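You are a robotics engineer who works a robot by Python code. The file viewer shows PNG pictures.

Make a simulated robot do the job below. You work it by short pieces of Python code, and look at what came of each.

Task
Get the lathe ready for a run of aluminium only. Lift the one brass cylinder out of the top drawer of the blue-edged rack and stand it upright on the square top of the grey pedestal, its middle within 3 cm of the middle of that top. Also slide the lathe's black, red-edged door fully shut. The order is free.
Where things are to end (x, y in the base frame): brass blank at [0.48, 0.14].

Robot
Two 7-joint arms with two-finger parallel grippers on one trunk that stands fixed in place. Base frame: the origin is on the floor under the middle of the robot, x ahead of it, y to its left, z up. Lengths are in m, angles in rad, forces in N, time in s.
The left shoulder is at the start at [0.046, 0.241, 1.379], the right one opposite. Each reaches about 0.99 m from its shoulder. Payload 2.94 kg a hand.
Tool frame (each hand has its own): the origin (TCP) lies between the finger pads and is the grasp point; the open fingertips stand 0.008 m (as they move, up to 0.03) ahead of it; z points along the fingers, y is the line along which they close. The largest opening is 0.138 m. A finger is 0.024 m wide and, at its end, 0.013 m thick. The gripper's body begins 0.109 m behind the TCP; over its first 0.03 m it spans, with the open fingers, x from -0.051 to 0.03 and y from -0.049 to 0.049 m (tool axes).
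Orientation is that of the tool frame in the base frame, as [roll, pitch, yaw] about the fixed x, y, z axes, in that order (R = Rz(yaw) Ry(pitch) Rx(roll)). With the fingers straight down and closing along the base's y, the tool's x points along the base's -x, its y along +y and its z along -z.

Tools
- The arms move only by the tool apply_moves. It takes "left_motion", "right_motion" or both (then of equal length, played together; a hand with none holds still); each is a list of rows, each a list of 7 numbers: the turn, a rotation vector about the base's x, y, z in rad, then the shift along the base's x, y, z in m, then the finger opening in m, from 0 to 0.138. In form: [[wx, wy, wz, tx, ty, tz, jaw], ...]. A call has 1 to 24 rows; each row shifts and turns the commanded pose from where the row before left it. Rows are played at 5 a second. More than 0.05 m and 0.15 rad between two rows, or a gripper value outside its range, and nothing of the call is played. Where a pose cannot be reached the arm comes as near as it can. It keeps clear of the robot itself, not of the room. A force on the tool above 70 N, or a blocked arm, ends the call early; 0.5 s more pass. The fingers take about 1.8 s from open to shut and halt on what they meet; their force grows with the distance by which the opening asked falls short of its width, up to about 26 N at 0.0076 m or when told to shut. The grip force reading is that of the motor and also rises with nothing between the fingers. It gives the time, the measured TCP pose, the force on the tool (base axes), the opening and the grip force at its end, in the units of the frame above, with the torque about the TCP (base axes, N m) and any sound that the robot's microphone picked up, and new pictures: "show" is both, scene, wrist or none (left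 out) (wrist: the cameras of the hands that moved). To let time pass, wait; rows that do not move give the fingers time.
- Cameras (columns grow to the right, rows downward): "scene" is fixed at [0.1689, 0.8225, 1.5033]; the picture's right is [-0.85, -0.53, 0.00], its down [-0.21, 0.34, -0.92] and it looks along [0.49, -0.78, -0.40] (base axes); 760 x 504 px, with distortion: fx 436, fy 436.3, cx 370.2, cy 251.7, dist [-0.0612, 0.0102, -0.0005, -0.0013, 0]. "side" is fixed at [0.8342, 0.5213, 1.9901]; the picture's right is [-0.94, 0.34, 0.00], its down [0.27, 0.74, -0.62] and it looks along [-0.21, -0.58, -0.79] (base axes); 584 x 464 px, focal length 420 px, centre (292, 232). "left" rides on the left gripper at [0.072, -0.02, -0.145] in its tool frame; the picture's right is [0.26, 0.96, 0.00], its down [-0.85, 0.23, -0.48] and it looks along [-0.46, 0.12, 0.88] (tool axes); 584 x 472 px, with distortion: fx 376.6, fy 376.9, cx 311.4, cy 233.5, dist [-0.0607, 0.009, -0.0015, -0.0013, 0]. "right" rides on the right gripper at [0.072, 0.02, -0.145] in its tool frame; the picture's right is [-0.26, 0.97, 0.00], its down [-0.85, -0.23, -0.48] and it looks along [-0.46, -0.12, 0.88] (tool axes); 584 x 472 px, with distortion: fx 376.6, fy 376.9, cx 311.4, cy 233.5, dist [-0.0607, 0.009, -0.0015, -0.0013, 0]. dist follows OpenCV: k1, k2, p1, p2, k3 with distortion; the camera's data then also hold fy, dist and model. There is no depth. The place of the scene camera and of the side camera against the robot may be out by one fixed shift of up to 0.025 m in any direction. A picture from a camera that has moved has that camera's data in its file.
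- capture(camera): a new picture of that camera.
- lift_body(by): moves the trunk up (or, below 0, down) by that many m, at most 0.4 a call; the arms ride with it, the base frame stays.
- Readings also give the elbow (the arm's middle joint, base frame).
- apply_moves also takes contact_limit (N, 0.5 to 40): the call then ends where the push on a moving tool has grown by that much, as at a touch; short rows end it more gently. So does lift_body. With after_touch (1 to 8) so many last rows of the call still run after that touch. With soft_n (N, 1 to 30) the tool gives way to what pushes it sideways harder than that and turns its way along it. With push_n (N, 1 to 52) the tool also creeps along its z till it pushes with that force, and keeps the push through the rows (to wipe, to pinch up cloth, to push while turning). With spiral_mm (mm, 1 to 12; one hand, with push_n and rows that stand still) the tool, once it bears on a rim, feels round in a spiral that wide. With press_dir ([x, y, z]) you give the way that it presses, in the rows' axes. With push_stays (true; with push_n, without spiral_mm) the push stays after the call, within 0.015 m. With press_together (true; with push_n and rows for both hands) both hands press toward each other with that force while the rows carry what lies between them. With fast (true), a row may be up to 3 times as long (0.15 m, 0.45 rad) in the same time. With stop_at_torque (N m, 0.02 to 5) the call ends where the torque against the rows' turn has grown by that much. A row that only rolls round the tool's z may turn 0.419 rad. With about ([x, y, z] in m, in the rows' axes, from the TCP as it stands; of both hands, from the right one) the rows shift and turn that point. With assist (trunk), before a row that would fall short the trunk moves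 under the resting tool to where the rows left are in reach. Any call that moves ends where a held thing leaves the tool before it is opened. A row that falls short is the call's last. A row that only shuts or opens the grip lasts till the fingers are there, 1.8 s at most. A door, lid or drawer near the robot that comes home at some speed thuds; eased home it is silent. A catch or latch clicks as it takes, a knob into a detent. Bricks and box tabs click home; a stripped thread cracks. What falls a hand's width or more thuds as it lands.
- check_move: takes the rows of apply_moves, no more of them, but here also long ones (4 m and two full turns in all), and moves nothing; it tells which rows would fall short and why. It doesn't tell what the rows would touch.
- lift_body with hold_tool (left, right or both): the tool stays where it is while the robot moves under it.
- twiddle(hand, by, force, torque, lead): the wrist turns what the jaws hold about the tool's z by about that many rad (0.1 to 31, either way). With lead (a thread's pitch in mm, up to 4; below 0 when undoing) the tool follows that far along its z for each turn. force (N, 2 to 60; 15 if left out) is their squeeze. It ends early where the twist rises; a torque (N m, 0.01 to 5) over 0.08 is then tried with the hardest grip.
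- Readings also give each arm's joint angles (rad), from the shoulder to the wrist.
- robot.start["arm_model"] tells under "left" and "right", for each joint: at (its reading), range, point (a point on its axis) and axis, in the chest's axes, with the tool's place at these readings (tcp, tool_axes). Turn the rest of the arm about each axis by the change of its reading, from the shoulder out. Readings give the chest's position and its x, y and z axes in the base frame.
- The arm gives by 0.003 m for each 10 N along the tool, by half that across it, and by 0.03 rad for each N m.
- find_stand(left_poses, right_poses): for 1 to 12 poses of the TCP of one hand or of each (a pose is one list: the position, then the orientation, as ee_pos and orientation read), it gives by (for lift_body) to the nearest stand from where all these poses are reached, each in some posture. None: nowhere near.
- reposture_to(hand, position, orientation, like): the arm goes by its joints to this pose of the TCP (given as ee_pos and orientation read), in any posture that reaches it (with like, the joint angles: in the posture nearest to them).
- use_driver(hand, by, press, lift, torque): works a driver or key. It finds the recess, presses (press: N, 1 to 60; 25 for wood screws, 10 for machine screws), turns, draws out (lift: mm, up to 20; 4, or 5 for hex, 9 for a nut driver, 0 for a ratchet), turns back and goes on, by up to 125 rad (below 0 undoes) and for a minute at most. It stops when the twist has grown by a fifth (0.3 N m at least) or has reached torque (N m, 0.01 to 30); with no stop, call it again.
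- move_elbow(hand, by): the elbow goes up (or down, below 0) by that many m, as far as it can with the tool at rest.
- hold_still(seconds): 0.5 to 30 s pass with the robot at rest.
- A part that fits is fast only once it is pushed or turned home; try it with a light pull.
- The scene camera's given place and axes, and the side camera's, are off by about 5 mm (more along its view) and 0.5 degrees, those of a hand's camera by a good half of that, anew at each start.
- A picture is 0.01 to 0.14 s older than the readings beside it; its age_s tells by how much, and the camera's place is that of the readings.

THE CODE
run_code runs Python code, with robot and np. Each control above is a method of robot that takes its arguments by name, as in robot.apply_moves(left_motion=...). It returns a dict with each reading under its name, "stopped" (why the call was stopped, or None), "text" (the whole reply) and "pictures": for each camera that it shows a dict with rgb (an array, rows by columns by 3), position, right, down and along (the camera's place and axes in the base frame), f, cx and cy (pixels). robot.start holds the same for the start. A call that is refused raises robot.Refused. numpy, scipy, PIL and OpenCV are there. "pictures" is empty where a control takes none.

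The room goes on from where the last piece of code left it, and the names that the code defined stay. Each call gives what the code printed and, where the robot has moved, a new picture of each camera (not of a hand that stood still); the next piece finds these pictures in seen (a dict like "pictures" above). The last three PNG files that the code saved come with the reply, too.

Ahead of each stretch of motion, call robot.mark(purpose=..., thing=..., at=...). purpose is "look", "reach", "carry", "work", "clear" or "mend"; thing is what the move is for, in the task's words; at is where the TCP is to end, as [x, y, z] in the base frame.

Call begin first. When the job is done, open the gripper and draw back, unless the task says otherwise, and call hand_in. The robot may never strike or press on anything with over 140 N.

Request:
begin()

```text
The code runs in /workdir/runs/start0.
time_s: 0.0
left_ee_pos: [0.5119, 0.2928, 1.4417]
left_orientation: [3.141, 0.001, 3.141]
left_contact_force: [0.4, 0.3, -0.1]
left_torque: [0.01, -0.01, -0.02]
left_width: 0.1379
left_grasp_force: 0.0
left_joint angles: [1.85, 1.283, -1.065, 1.714, 2.091, -2.011, 0.998]
left_elbow: [0.2669, 0.5026, 1.5386]
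right_ee_pos: [0.4992, -0.2227, 1.5036]
right_orientation: [-3.14, -0.001, 3.141]
right_contact_force: [0.5, 0.2, -0.3]
right_torque: [0.01, -0.01, 0.01]
right_width: 0.138
right_grasp_force: 0.0
right_joint angles: [2.133, 1.134, -1.454, 1.246, -1.061, 2.011, -2.489]
right_elbow: [0.278, -0.4392, 1.5993]
trunk travel left (down, up): [-0.523, 0.211]
chest position: [0.0052, -0.0005, 1.3532]
chest axes: [[0.9999, 0.0, -0.0145], [0.0, 1.0, 0.0], [0.0145, 0.0, 0.9999]]
at 0 s; pictures: scene, right, left, side
```

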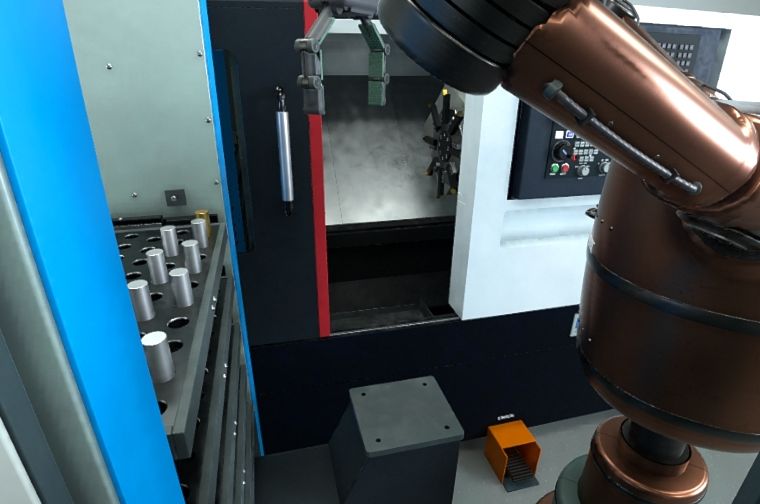

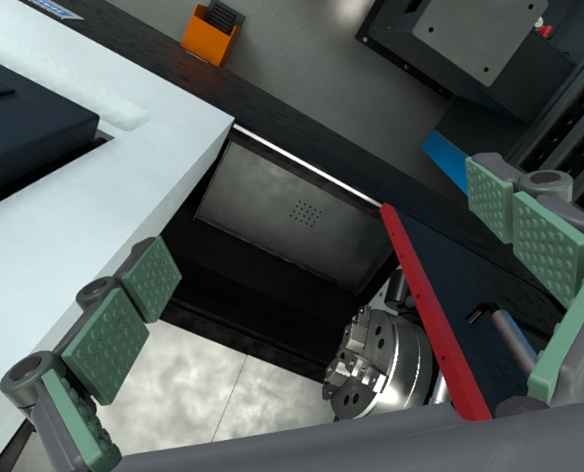

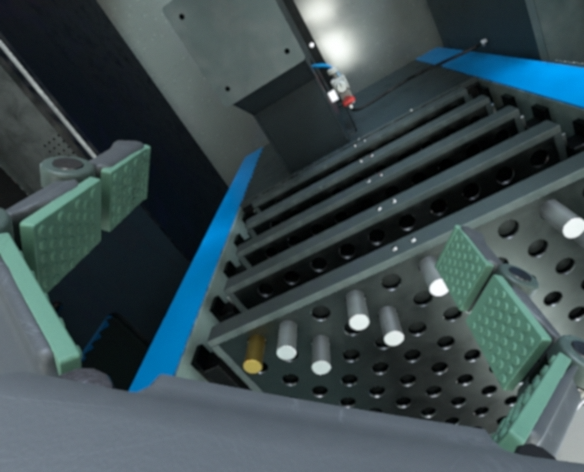

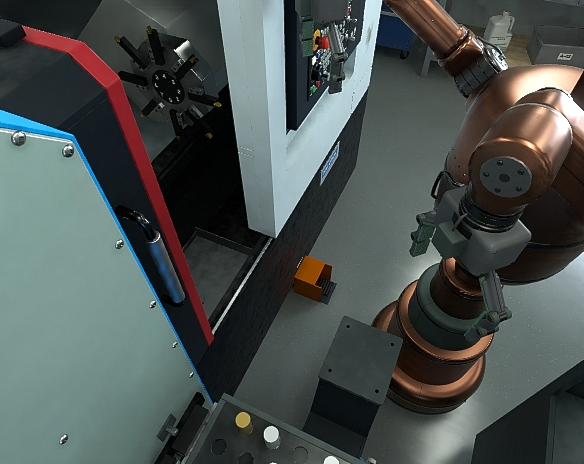

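```python
from PIL import Image
import cv2, pprint
S=robot.start
print(S.keys())
for k,p in S['pictures'].items():
    print(k,{a:b for a,b in p.items() if a!='rgb'})
    Image.fromarray(p['rgb']).save(f's0_{k}.png')
pprint.pprint(S['arm_model'])
import os; print(os.listdir('.'))
```

```text
dict_keys(['stopped', 'text', 'time_s', 'left_ee_pos', 'left_orientation', 'left_contact_force', 'left_torque', 'left_width', 'left_grasp_force', 'left_joint angles', 'left_elbow', 'right_ee_pos', 'right_orientation', 'right_contact_force', 'right_torque', 'right_width', 'right_grasp_force', 'right_joint angles', 'right_elbow', 'trunk travel left (down, up)', 'chest position', 'chest axes', 'pictures', 'arm_model'])
scene {'position': array([0.1689, 0.8225, 1.5033]), 'right': array([-0.8487, -0.5289,  0.    ]), 'down': array([-0.2092,  0.3357, -0.9184]), 'along': array([ 0.4858, -0.7794, -0.3956]), 'f': 436.0, 'cx': 370.2, 'cy': 251.7, 'fy': 436.3, 'dist': array([-0.0612,  0.0102, -0.0005, -0.0013,  0.    ]), 'model': 'radial', 'age_s': 0.062}
right {'position': array([ 0.4264, -0.2046,  1.6469]), 'right': array([2.617e-01, 9.652e-01, 5.000e-04]), 'down': array([ 0.8494, -0.2305,  0.4749]), 'along': array([ 0.4584, -0.1238, -0.8801]), 'f': 376.6, 'cx': 311.4, 'cy': 233.5, 'fy': 376.9, 'dist': array([-0.0607,  0.009 , -0.0015, -0.0013,  0.    ]), 'model': 'radial', 'age_s': 0.031}
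left {'position': array([0.4384, 0.2738, 1.5861]), 'right': array([-2.628e-01,  9.649e-01, -4.000e-04]), 'down': array([0.8491, 0.2315, 0.4749]), 'along': array([ 0.4583,  0.1245, -0.8801]), 'f': 376.6, 'cx': 311.4, 'cy': 233.5, 'fy': 376.9, 'dist': array([-0.0607,  0.009 , -0.0015, -0.0013,  0.    ]), 'model': 'radial', 'age_s': 0.046}
side {'position': array([0.8342, 0.5213, 1.9901]), 'right': array([-0.9388,  0.3444,  0.    ]), 'down': array([ 0.2712,  0.7393, -0.6163]), 'along': array([-0.2123, -0.5786, -0.7875]), 'f': 419.7, 'cx': 292.0, 'cy': 232.0, 'age_s': 0.068}
{'left': {'at': [1.84987, 1.28282, -1.06448, 1.71391, 2.0909, -2.0101, 0.99885],
          'axis': [[0.0001, -0.9553, -0.2956],
                   [-0.2758, -0.2841, 0.9183],
                   [-0.5331, -0.7497, -0.3921],
                   [0.6291, -0.0413, -0.7763],
                   [-0.4839, 0.7607, -0.4326],
                   [-0.8406, -0.5416, -0.0121],
                   [-0.0146, 0.0004, 0.9999]],
          'point': [[0.0196, 0.1749, 0.0001],
                    [0.0406, 0.2406, 0.0268],
                    [0.1005, 0.3248, 0.0708],
                    [0.2581, 0.5003, 0.1892],
                    [0.3309, 0.4368, 0.2516],
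                    [0.4997, 0.2935, 0.3541],
                    [0.5005, 0.2934, 0.2991]],
          'range': [[-1.15192, 2.96706],
                    [-0.40143, 2.56563],
                    [-2.56563, 2.56563],
                    [0.03491, 2.51327],
                    [-2.86234, 2.86234],
                    [-2.00713, 2.00713],
                    [-3.00197, 3.00197]],
          'slides': [False, False, False, False, False, False, False],
          'tcp': [0.5034, 0.2934, 0.0971],
          'tool_axes': [[-0.9999, -0.0004, -0.0146],
                        [-0.0004, 1.0, -0.0004],
                        [0.0146, -0.0004, -0.9999]]},
 'right': {'at': [2.13314,
                  1.13411,
                  -1.45456,
                  1.24669,
                  -1.06203,
                  2.00992,
                  -2.48832],
           'axis': [[-0.0001, -0.9554, 0.2955],
                    [0.5334, -0.25, -0.8081],
                    [0.5682, -0.6018, 0.5613],
                    [-0.6025, 0.1603, 0.7819],
                    [0.7122, 0.5501, 0.436],
                    [-0.6081, 0.7938, -0.0083],
                    [0.0146, 0.0007, -0.9999]],
           'point': [[0.0196, -0.175, 0.0001],
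                     [0.0381, -0.239, 0.0321],
                     [0.1019, -0.3066, 0.0952],
                     [0.2686, -0.4395, 0.2509],
                     [0.3588, -0.4047, 0.3132],
                     [0.4863, -0.2234, 0.4151],
                     [0.4871, -0.2234, 0.3602]],
           'range': [[-1.15192, 2.96706],
                     [-0.40143, 2.56563],
                     [-2.56563, 2.56563],
                     [0.03491, 2.51327],
                     [-2.86234, 2.86234],
                     [-2.00713, 2.00713],
                     [-3.00197, 3.00197]],
           'slides': [False, False, False, False, False, False, False],
           'tcp': [0.4901, -0.2232, 0.1582],
           'tool_axes': [[-0.9999, -0.0004, -0.0146],
                         [-0.0004, 1.0, 0.0007],
                         [0.0146, 0.0007, -0.9999]]}}
['now.json', '.link', '.new', '.mark', 's0_right.png', '.shown', 's0_scene.png', 'printed.txt', 'pics', 's0_side.png', 's0_left.png']
at 0 s; pictures: s0_right.png, s0_left.png, s0_side.png
```

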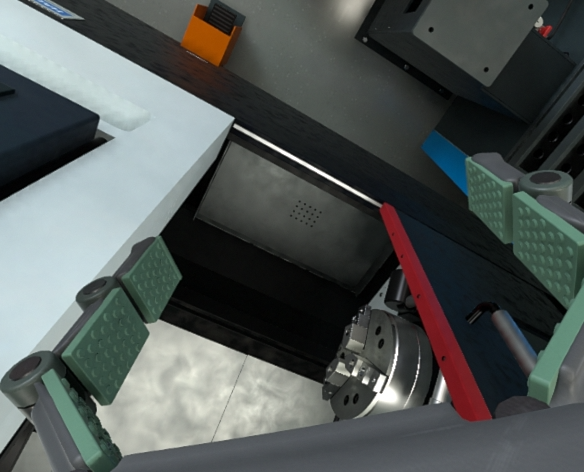

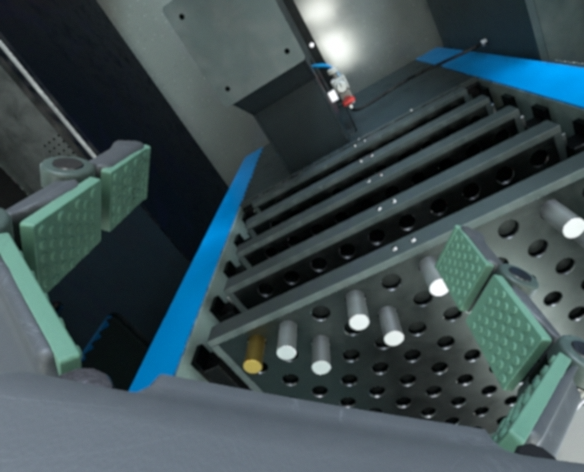

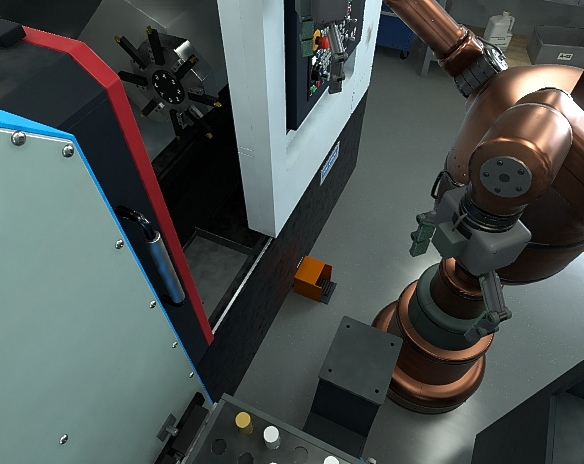

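```python
from PIL import ImageDraw
P0=S['pictures']
def crop(p,box,name,sc=5,grid=20):
    im=Image.fromarray(p['rgb']).crop(box)
    im=im.resize((im.width*sc,im.height*sc),Image.BICUBIC)
    d=ImageDraw.Draw(im)
    for x in range((box[0]//grid+1)*grid,box[2],grid):
        X=(x-box[0]+.5)*sc; d.line([X,0,X,8],fill='yellow'); d.text((X+2,8),str(x),fill='yellow')
    for y in range((box[1]//grid+1)*grid,box[3],grid):
        Y=(y-box[1]+.5)*sc; d.line([0,Y,8,Y],fill='yellow'); d.text((10,Y-4),str(y),fill='yellow')
    for x in range((box[0]//grid+1)*grid,box[2],grid):
        for y in range((box[1]//grid+1)*grid,box[3],grid):
            X=(x-box[0]+.5)*sc;Y=(y-box[1]+.5)*sc
            d.ellipse([X-1,Y-1,X+1,Y+1],fill='magenta')
    im.save(name)
def Kd(p):
    K=np.array([[p['f'],0,p['cx']],[0,p.get('fy',p['f']),p['cy']],[0,0,1.]])
    return K,np.array(p.get('dist',np.zeros(5)),float)
def ray(p,uv):
    K,d=Kd(p)
    n=cv2.undistortPoints(np.array([[uv]],float),K,d)[0,0]
    v=n[0]*np.array(p['right'])+n[1]*np.array(p['down'])+np.array(p['along'])
    return np.array(p['position'],float),v/np.linalg.norm(v)
def proj(p,X):
    K,d=Kd(p)
    R=np.array([p['right'],p['down'],p['along']],float)
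    Xc=(np.atleast_2d(X)-p['position'])@R.T
    return cv2.projectPoints(Xc,np.zeros(3),np.zeros(3),K,d)[0][:,0].squeeze()
def tri(obs):
    A=np.zeros((3,3));b=np.zeros(3)
    for p,uv in obs:
        o,v=ray(p,uv);M=np.eye(3)-np.outer(v,v);A+=M;b+=M@o
    X=np.linalg.solve(A,b)
    return X.round(4),[(proj(p,X)-uv).round(1) for p,uv in obs]
def onz(p,uv,z):
    o,v=ray(p,uv);return o+v*(z-o[2])/v[2]
crop(P0['scene'],(110,170,290,400),'a.png')
crop(P0['left'],(180,260,420,420),'b.png')
crop(P0['side'],(150,300,420,464),'c.png')
```

```text
at 0 s; pictures: a.png, b.png, c.png
```

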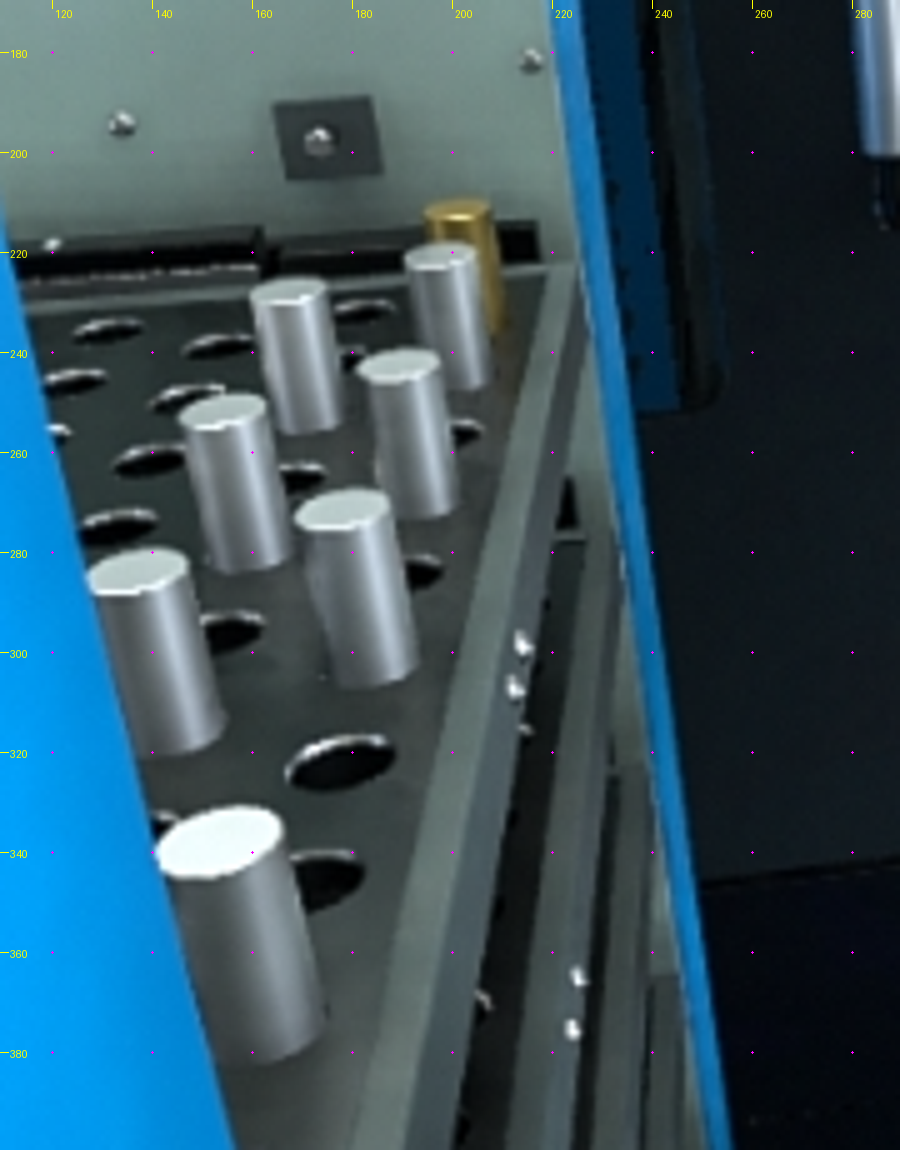

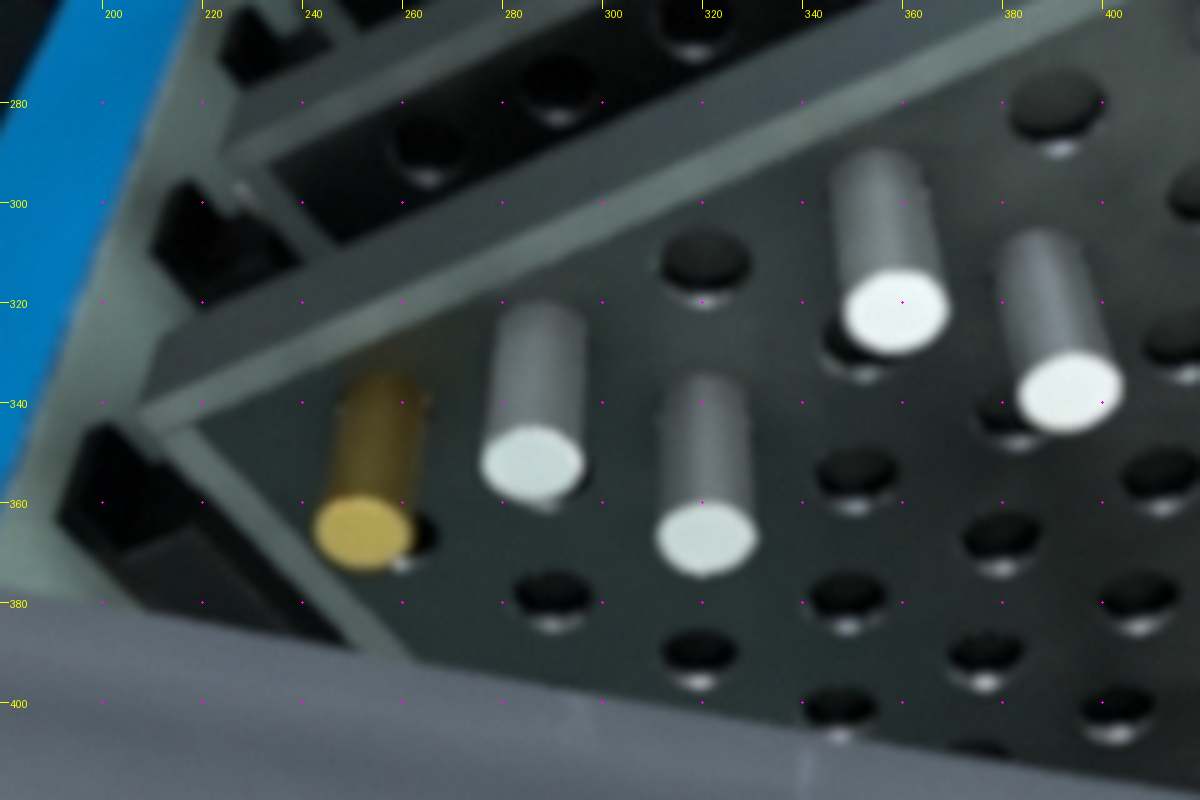

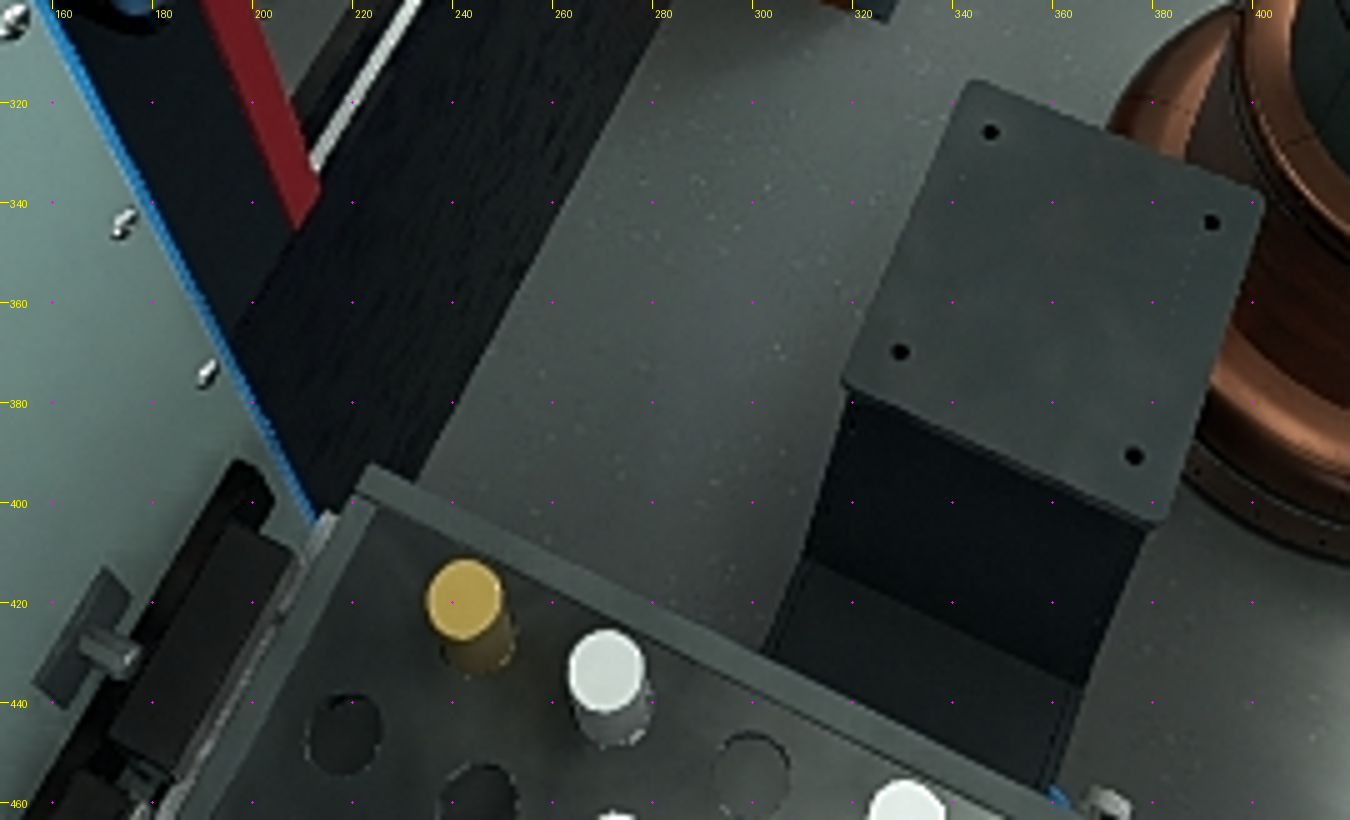

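```python
crop(P0['scene'],(310,290,500,480),'a.png')
crop(P0['left'],(140,0,370,180),'b.png')
crop(P0['right'],(360,0,584,240),'c.png',sc=4)
```

```text
at 0 s; pictures: a.png, b.png, c.png
```

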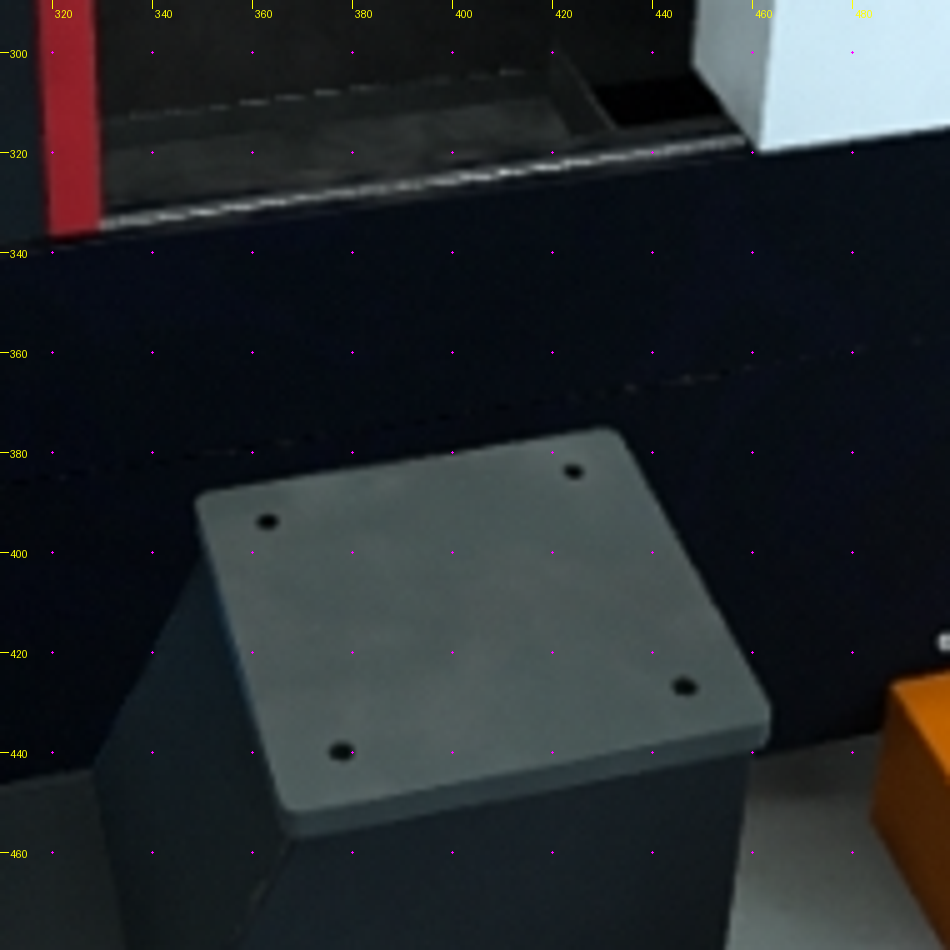

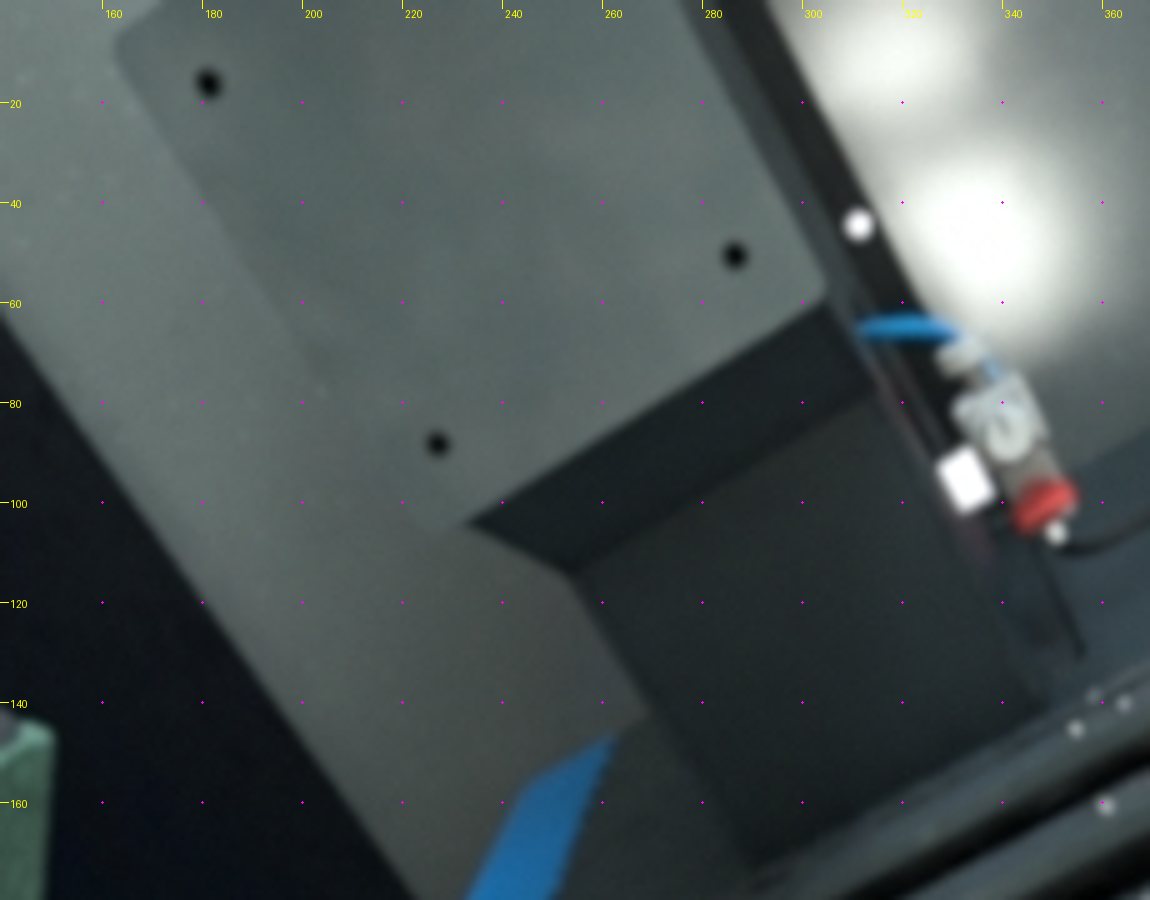

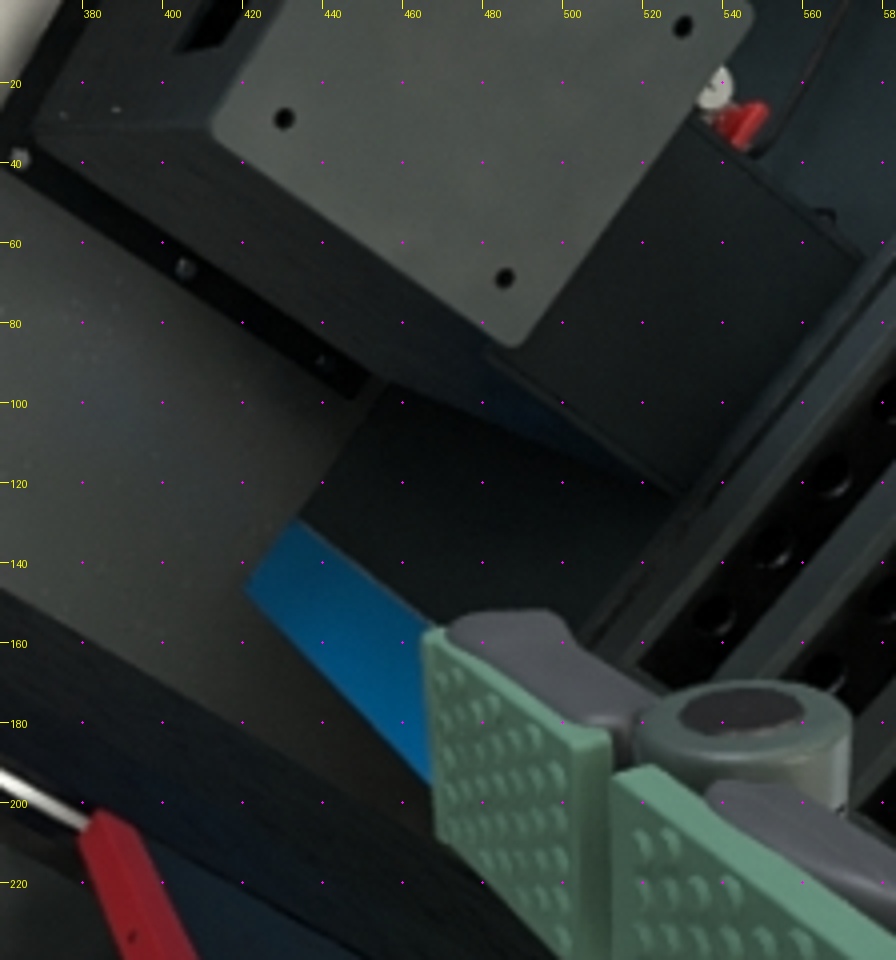

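```python
crop(P0['scene'],(190,0,400,240),'d.png',sc=4)
crop(P0['side'],(80,170,300,370),'e.png')
crop(P0['right'],(370,190,584,440),'f.png',sc=4)
```

```text
at 0 s; pictures: d.png, e.png, f.png
```

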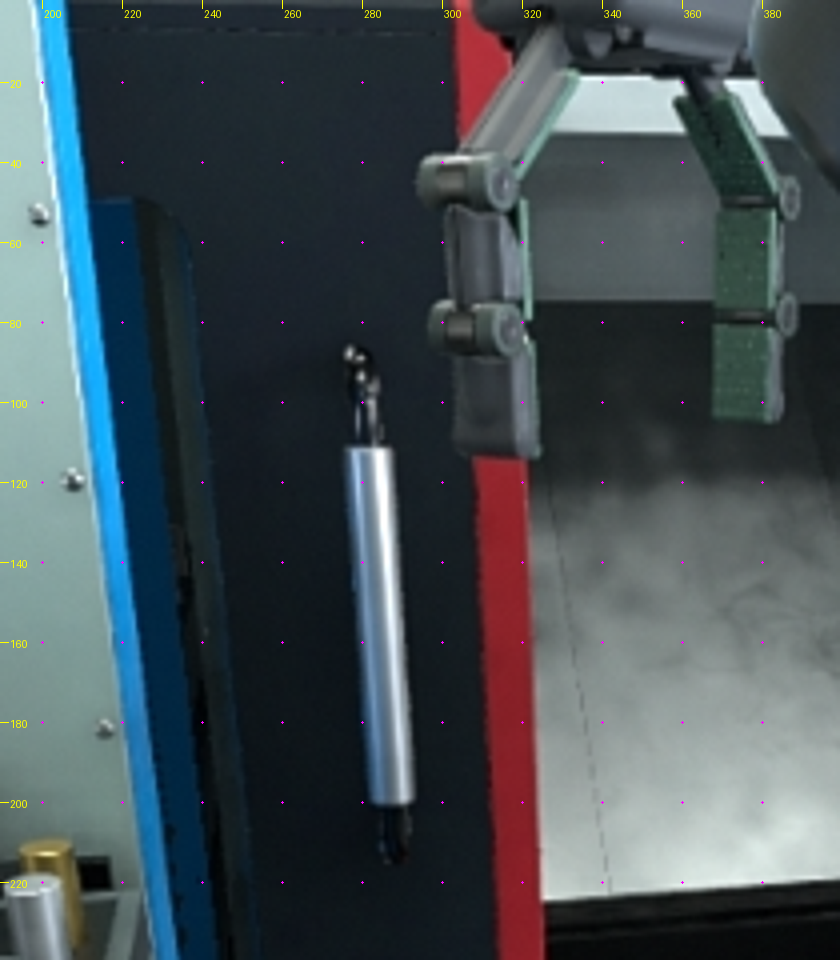

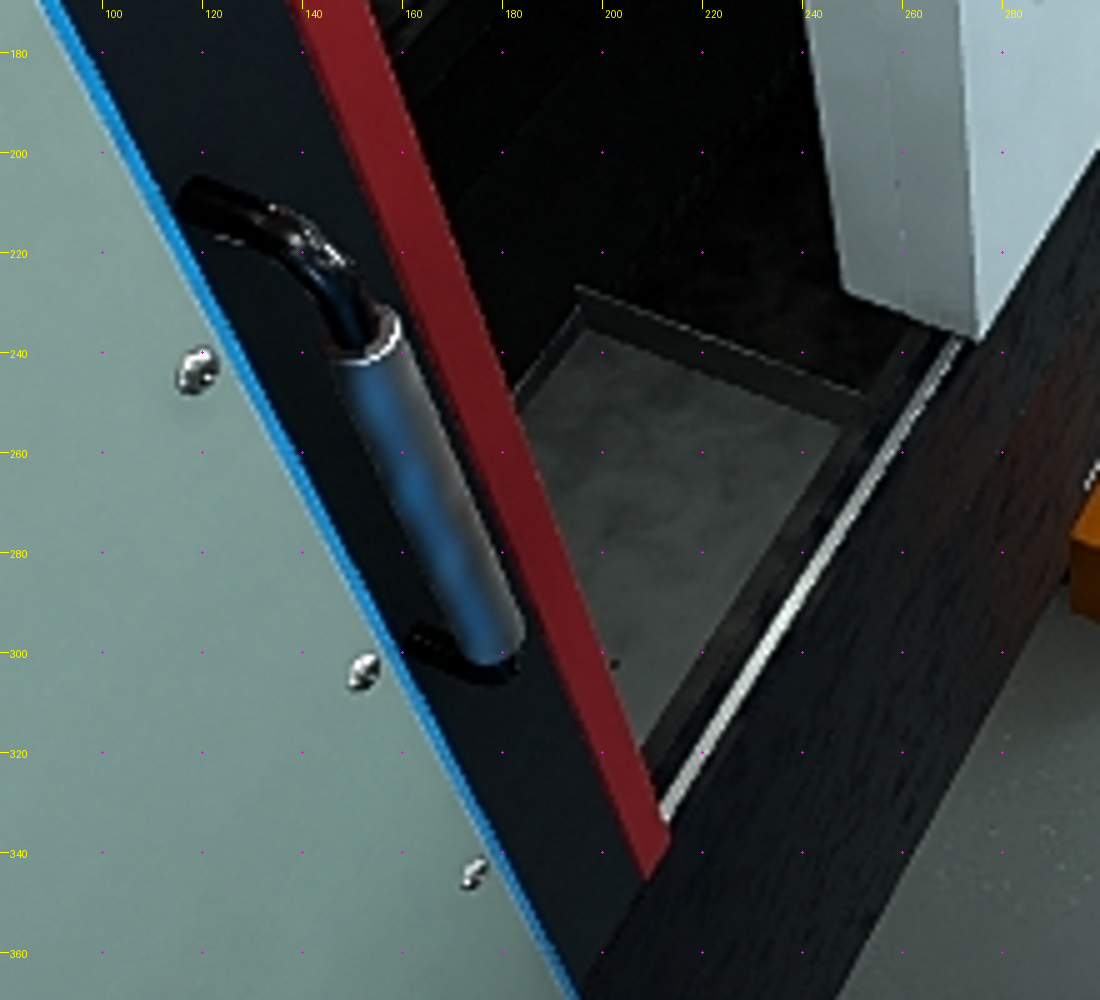

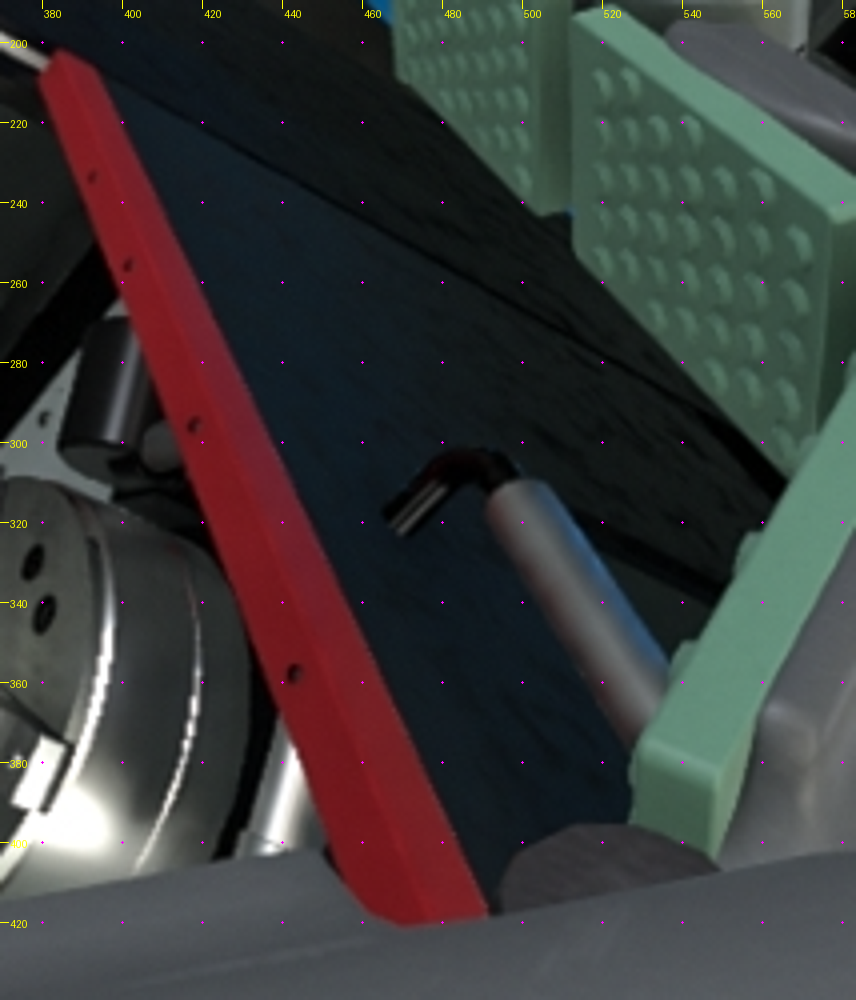

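```python
from scipy.optimize import least_squares
from scipy.spatial.transform import Rotation as Rot
obs={
'A':{'scene':(363,393.8),'side':(329.6,370),'left':(227.1,88.3),'right':(485.6,69)},
'B':{'scene':(424.2,383.8),'side':(347.7,326),'left':(181.3,16.3),'right':(430.5,29)},
'C':{'scene':(446.4,426.8),'side':(391.9,344)},
'D':{'scene':(377.8,439.8),'side':(376.4,390.7),'left':(286.6,50.6),'right':(530.2,6)},
'brass':{'scene':(201.3,211.8),'left':(252,366),'side':(242.4,419.3)},
'al1':{'scene':(197.5,220.6),'left':(286,352.3),'side':(270.7,433.5)},
'al2':{'scene':(167.3,227.8),'left':(320.8,367.2)},
'al3':{'scene':(189.2,242.8),'left':(358.8,321.8),'side':(330.8,463.5)},
'al4':{'scene':(154.2,251.8),'left':(393.6,338)},
'wcorner':{'scene':(461.6,319.8),'side':(275.3,238),'right':(234.5,118)},
'drcorner':{'scene':(224.5,222),'side':(223.6,392.2),'left':(206,341.5)},
'htop':{'scene':(281.5,111),'side':(152.5,236)},
'redlow':{'scene':(319.6,336.6),'side':(209,345.6),'right':(393.5,206.5)},
'redlow2':{'scene':(329.6,335.6),'side':(213.7,337),'right':(384,201.5)},
'scr1':{'scene':(215.8,181.4),'side':(174.3,344.2)},
'scr2':{'scene':(207.5,119.5),'side':(152.3,304)},
'scr3':{'scene':(199,53),'side':(119,243.5)},
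}
for k,o in obs.items(): print(k,tri([(P0[c],np.array(u)) for c,u in o.items()]))
def adj(p,dt,dr):
    q=dict(p);R=Rot.from_rotvec(dr).as_matrix()
    q['position']=np.array(p['position'])+dt
    for a in('right','down','along'):q[a]=R@np.array(p[a])
    return q
cams=['scene','side','left','right'];keys=list(obs)
def mk(x):
    C={}
    for i,c in enumerate(cams):
        C[c]=adj(P0[c],x[3+6*i:6+6*i]+(x[:3] if i<2 else 0),x[6+6*i:9+6*i])
    return C
def res(x):
    C=mk(x);r=list(x[:3]/0.012)
    for i in range(4):
        r+=list(x[3+6*i:6+6*i]/(0.004 if i<2 else 0.002))+list(x[6+6*i:9+6*i]/(0.006 if i<2 else 0.0035))
    for j,k in enumerate(keys):
        X=x[27+3*j:30+3*j]
        for c,u in obs[k].items(): r+=list((proj(C[c],X)-u)/0.6)
    return np.array(r)
x0=np.r_[np.zeros(27),np.concatenate([tri([(P0[c],np.array(u)) for c,u in obs[k].items()])[0] for k in keys])]
sol=least_squares(res,x0,x_scale=0.01,loss='soft_l1');x=sol.x
print(x[:3],x[3:27].reshape(4,6).round(4),sol.cost)
C0=mk(x);pts={k:x[27+3*j:30+3*j] for j,k in enumerate(keys)}
for k in keys: print(k,pts[k].round(4),[(proj(C0[c],pts[k])-u).round(1) for c,u in obs[k].items()])
print(np.mean([pts[k] for k in 'ABCD'],0))
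```

```text
A (array([0.5885, 0.145 , 0.7918]), [array([8.1, 2.5]), array([-2.7, -1.8]), array([3.1, 6.2]), array([3.5, 0.5])])
B (array([0.4825, 0.0391, 0.7942]), [array([7.4, 1.8]), array([-2.5, -1.6]), array([2.7, 6.5]), array([3.7, 0.2])])
C (array([0.3902, 0.1566, 0.815 ]), [array([ 2.4, -1.5]), array([-0.6,  2. ])])
D (array([0.4895, 0.2438, 0.7906]), [array([8.8, 2.5]), array([-3.2, -1.8]), array([2.9, 6.2]), array([3.7, 0.3])])
brass (array([0.8513, 0.3129, 1.2356]), [array([8.3, 4.6]), array([ 6.9, 10.7]), array([-2.2, -1.1])])
al1 (array([0.8135, 0.351 , 1.2361]), [array([8.8, 4.8]), array([ 7.1, 11. ]), array([-2.3, -0.8])])
al2 (array([0.8376, 0.4007, 1.2311]), [array([7.7, 6. ]), array([ 3.4, 11.9])])
al3 (array([0.738 , 0.4263, 1.2356]), [array([9.9, 5. ]), array([ 7.7, 10.9]), array([-2.7, -0.4])])
al4 (array([0.7596, 0.4776, 1.2316]), [array([8.8, 6.4]), array([ 4.1, 12.1])])
wcorner (array([ 0.5636, -0.4272,  0.7003]), [array([3.9, 0.8]), array([-2.1, -0.7]), array([4.1, 1.2])])
drcorner (array([0.8718, 0.2429, 1.1906]), [array([8.5, 3.9]), array([-1.9, -0.9]), array([ 6.7, 10.7])])
htop (array([0.9119, 0.0204, 1.4058]), [array([ 1.5, -0.9]), array([-1. ,  2.2])])
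redlow (array([ 0.9057, -0.0863,  0.7017]), [array([5.1, 2.2]), array([-2.8, -0.4]), array([4.4, 2. ])])
redlow2 (array([ 0.8842, -0.1097,  0.7005]), [array([5., 2.]), array([-2.7, -0.3]), array([4.2, 1.9])])
scr1 (array([0.9389, 0.188 , 1.277 ]), [array([10.7, -4.9]), array([-4.4, 14.8])])
scr2 (array([0.9428, 0.1824, 1.4111]), [array([12.2, -6. ]), array([-6.2, 18.6])])
scr3 (array([0.9498, 0.172 , 1.5462]), [array([14.3, -8.5]), array([-9.2, 25.7])])
[-0.0118889  -0.01471845 -0.01465753] [[-0.0032 -0.0034  0.0009  0.0026 -0.0013 -0.0083]
 [ 0.0017  0.0017 -0.0022 -0.0041 -0.0049  0.0017]
 [ 0.0015  0.0005  0.0004  0.0014 -0.0023  0.0012]
 [-0.0011 -0.0003 -0.0001 -0.0005  0.0034 -0.0005]] 129.29432096555294
A [0.5825 0.1382 0.7878] [array([ 0.1, -0. ]), array([-0.1,  0. ]), array([0.1, 0. ]), array([-0.,  0.])]
B [0.4766 0.0325 0.7872] [array([-0.2, -0.2]), array([0.1, 0.1]), array([ 0.1, -0. ]), array([-0.2, -0.1])]
C [0.3778 0.1299 0.7847] [array([ 0.2, -0.1]), array([-0.1,  0.3])]
D [0.4839 0.2371 0.7871] [array([ 0.2, -0.1]), array([0.1, 0.5]), array([-0.1, -0. ]), array([-0. ,  0.1])]
brass [0.8413 0.302  1.2321] [array([-0.7,  0.3]), array([0. , 0.1]), array([ 0.1, -0.8])]
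al1 [0.8039 0.3397 1.2324] [array([-0.5,  0.3]), array([-0.1,  0.1]), array([ 0.2, -0.4])]
al2 [0.8179 0.391  1.2329] [array([-0., -0.]), array([-0., -0.])]
al3 [0.7294 0.4141 1.232 ] [array([-0.2, -0.2]), array([-0.3, -0.2]), array([0.2, 0.2])]
al4 [0.7437 0.4662 1.2323] [array([-0., -0.]), array([-0., -0.])]
wcorner [ 0.5548 -0.4406  0.6852] [array([-1. , -0.1]), array([-0. , -0.1]), array([-0.2, -0.4])]
drcorner [0.8623 0.2321 1.1859] [array([0.1, 0.5]), array([-0.1, -0.7]), array([0.3, 0.3])]
htop [ 0.9031 -0.0043  1.3873] [array([-2.2,  0.4]), array([ 0.2, -0.7])]
redlow [ 0.8944 -0.097   0.6966] [array([0.2, 0.3]), array([-0.2, -0.4]), array([0.3, 0.1])]
redlow2 [ 0.8731 -0.1202  0.6952] [array([-0. ,  0.1]), array([-0. , -0.2]), array([0.1, 0. ])]
scr1 [0.9232 0.1418 1.2469] [array([17.8, -0.3]), array([-0.1,  0.9])]
scr2 [0.9254 0.1311 1.3821] [array([21.8, -0.4]), array([-0.2,  0.7])]
scr3 [0.9311 0.1083 1.5168] [array([29.3, -0.4]), array([-0.2,  0.6])]
[0.48020894 0.13442168 0.78670636]
at 0 s; pictures: none, as the robot has not moved
```

```python
for k in('scr1','scr2','scr3'):obs.pop(k)
obs['scr1']={'scene':(215.8,181.4),'side':(174.3,344.2)};obs.pop('scr1')
keys=list(obs)
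x0=np.r_[np.zeros(27),np.concatenate([pts[k] for k in keys])]
sol=least_squares(res,x0,x_scale=0.01,loss='soft_l1');x=sol.x;XF=x.copy()
print(x[:3],x[3:27].reshape(4,6).round(4),sol.cost)
C0=mk(x);pts={k:x[27+3*j:30+3*j] for j,k in enumerate(keys)}
for k in keys: print(k,pts[k].round(4),[(proj(C0[c],pts[k])-u).round(1) for c,u in obs[k].items()])
print(np.mean([pts[k] for k in 'ABCD'],0))
sc,sd,lf,rt=[C0[c] for c in cams]
for a in[(215.8,181.4),(207.5,119.5),(199,53)]:
    for b in [(190.8,374),(174.3,344.2),(152.3,304),(119,243.5),(68,150)]:
        X,r=tri([(sc,np.array(a)),(sd,np.array(b))])
        if np.abs(r).max()<4:print(a,b,X,r)
print('stop pin',tri([(sc,np.array((173.3,197.4))),(sd,np.array((175,431)))]))
print('hbot',tri([(sc,np.array((287.5,199.3))),(rt,np.array((498.5,315)))]))
print('hole r1c3',tri([(lf,np.array((320.5,313))),(sd,np.array((300,454.5)))]))
print('hole r2c1',tri([(sc,np.array((182,231.5))),(sd,np.array((218.5,446)))]))
print('hole r1c5',tri([(sc,np.array((190,284))),(lf,np.array((391,281.5)))]))
for p,a,b in[(lf,(242.3,366),(262,366)),(sd,(234.8,419.3),(250,419.3))]:
    print('diam',np.linalg.norm(onz(p,a,pts['brass'][2])-onz(p,b,pts['brass'][2])))
```

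```text
[-0.0099185  -0.01641888 -0.01089236] [[-0.0019 -0.0052 -0.0012  0.002   0.0053 -0.0039]
 [ 0.0009  0.0025  0.0002 -0.0017 -0.0051  0.0009]
 [ 0.0014  0.0003 -0.      0.0015 -0.0029  0.001 ]
 [-0.001  -0.      0.0003  0.0002  0.003  -0.0007]] 6.442160175598553
A [0.5826 0.1385 0.7894] [array([0.1, 0. ]), array([-0.1, -0.2]), array([0.2, 0.1]), array([-0.,  0.])]
B [0.477  0.0331 0.7897] [array([-0.,  0.]), array([-0., -0.]), array([-0.,  0.]), array([-0. , -0.1])]
C [0.3783 0.1315 0.7896] [array([ 0.1, -0. ]), array([-0. ,  0.1])]
D [0.4841 0.2372 0.7894] [array([-0.,  0.]), array([-0.1, -0. ]), array([-0. , -0.1]), array([ 0.1, -0. ])]
brass [0.8429 0.3017 1.2304] [array([-0.2,  0.1]), array([-0., -0.]), array([ 0. , -0.2])]
al1 [0.8051 0.3396 1.2311] [array([-0. ,  0.1]), array([-0.1,  0.1]), array([0.2, 0. ])]
al2 [0.8198 0.3913 1.2311] [array([-0., -0.]), array([-0., -0.])]
al3 [0.7301 0.4142 1.2312] [array([ 0.1, -0.3]), array([-0.1, -0.2]), array([0. , 0.3])]
al4 [0.7446 0.4664 1.2312] [array([-0., -0.]), array([-0., -0.])]
wcorner [ 0.5551 -0.4391  0.6879] [array([-0.5, -0. ]), array([-0. , -0.1]), array([-0.1, -0.2])]
drcorner [0.8641 0.2315 1.1842] [array([0.7, 0.2]), array([-0.1, -0. ]), array([0.2, 0.3])]
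htop [ 0.9055 -0.0084  1.3853] [array([ 0., -0.]), array([-0.,  0.])]
redlow [ 0.8955 -0.0965  0.6957] [array([0.2, 0.1]), array([-0.1, -0.1]), array([0.1, 0.1])]
redlow2 [ 0.8741 -0.1198  0.6945] [array([ 0. , -0.1]), array([0.1, 0.1]), array([-0.1,  0.1])]
[0.48048526 0.13506538 0.78951678]
(215.8, 181.4) (190.8, 374) [0.9055 0.2088 1.2608] [array([-0.1,  0. ]), array([ 0. , -0.1])]
(207.5, 119.5) (174.3, 344.2) [0.9053 0.2092 1.3878] [array([-0.1,  0. ]), array([ 0., -0.])]
(199, 53) (152.3, 304) [0.9049 0.2094 1.5114] [array([ 0., -0.]), array([-0. ,  0.1])]
stop pin (array([0.9517, 0.2835, 1.2377]), [array([ 0.1, -0. ]), array([-0. ,  0.2])])
hbot (array([ 0.9073, -0.0095,  1.1652]), [array([0. , 0.1]), array([0.1, 0.1])])
hole r1c3 (array([0.7677, 0.3771, 1.1837]), [array([ 0.1, -0. ]), array([-0.1, -0.1])])
hole r2c1 (array([0.8943, 0.3162, 1.1845]), [array([-0.4,  0.1]), array([ 0.1, -0.5])])
hole r1c5 (array([0.6917, 0.4513, 1.1848]), [array([-0.,  0.]), array([0., 0.])])
diam 0.026572140562833673
diam 0.02555877139071623
at 0 s; pictures: none, as the robot has not moved
```

```python
R0=np.diag([-1.,1,-1])
def RT(yaw,tilt): return Rot.from_euler('z',yaw,degrees=True)*Rot.from_euler('y',-tilt,degrees=True)*Rot.from_matrix(R0)
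def pose(r,h='left'): return np.array(r[h+'_ee_pos']),Rot.from_euler('xyz',r[h+'_orientation'])
def torows(p0,r0,W):
    rows=[]
    for p,r,j in W:
        rows.append([*map(float,(r*r0.inv()).as_rotvec()),*map(float,np.array(p)-p0),float(j)]);p0,r0=np.array(p),r
    return rows
U=np.array([1,1,0])/2**.5;V=np.array([-1,1,0])/2**.5;Z=np.array([0,0,1.])
p0,r0=pose(S)
Rg=RT(-35,35);zg=Rg.apply([0,0,1])
G=np.array([0.8429,0.3017,1.214])-0.011*zg
H=np.array([0.9064,-0.009,1.28])
Rp=RT(-45,35);Rd=RT(-45,75);zd=Rd.apply([0,0,1])
W=[(G-0.08*zg,Rg,.06),(G,Rg,.06),(G+[0,0,.09],Rg,.06),([.62,.2,1.28],Rg,.06),([.476,.14,.95],Rp,.06),([.476,.14,.84],Rp,.06),([.45,.165,.95],Rp,.06),([.65,.12,1.2],Rd,.06),(H-.1*zd,Rd,.06),(H-.01*zd,Rd,.06),(H-.01*zd-.22*U,Rd,.06),(H-.01*zd-.46*U,Rd,.06),(H-.1*zd-.46*U,Rd,.06)]
c=robot.check_move(left_motion=torows(p0,r0,W));print(c['text']);print(c.keys())
crop(P0['side'],(390,100,584,360),'a.png',sc=4)
```

```text
every row is in reach
dict_keys(['stopped', 'text', 'every row is in reach', 'pictures'])
at 0 s; pictures: scene, side, a.png
```

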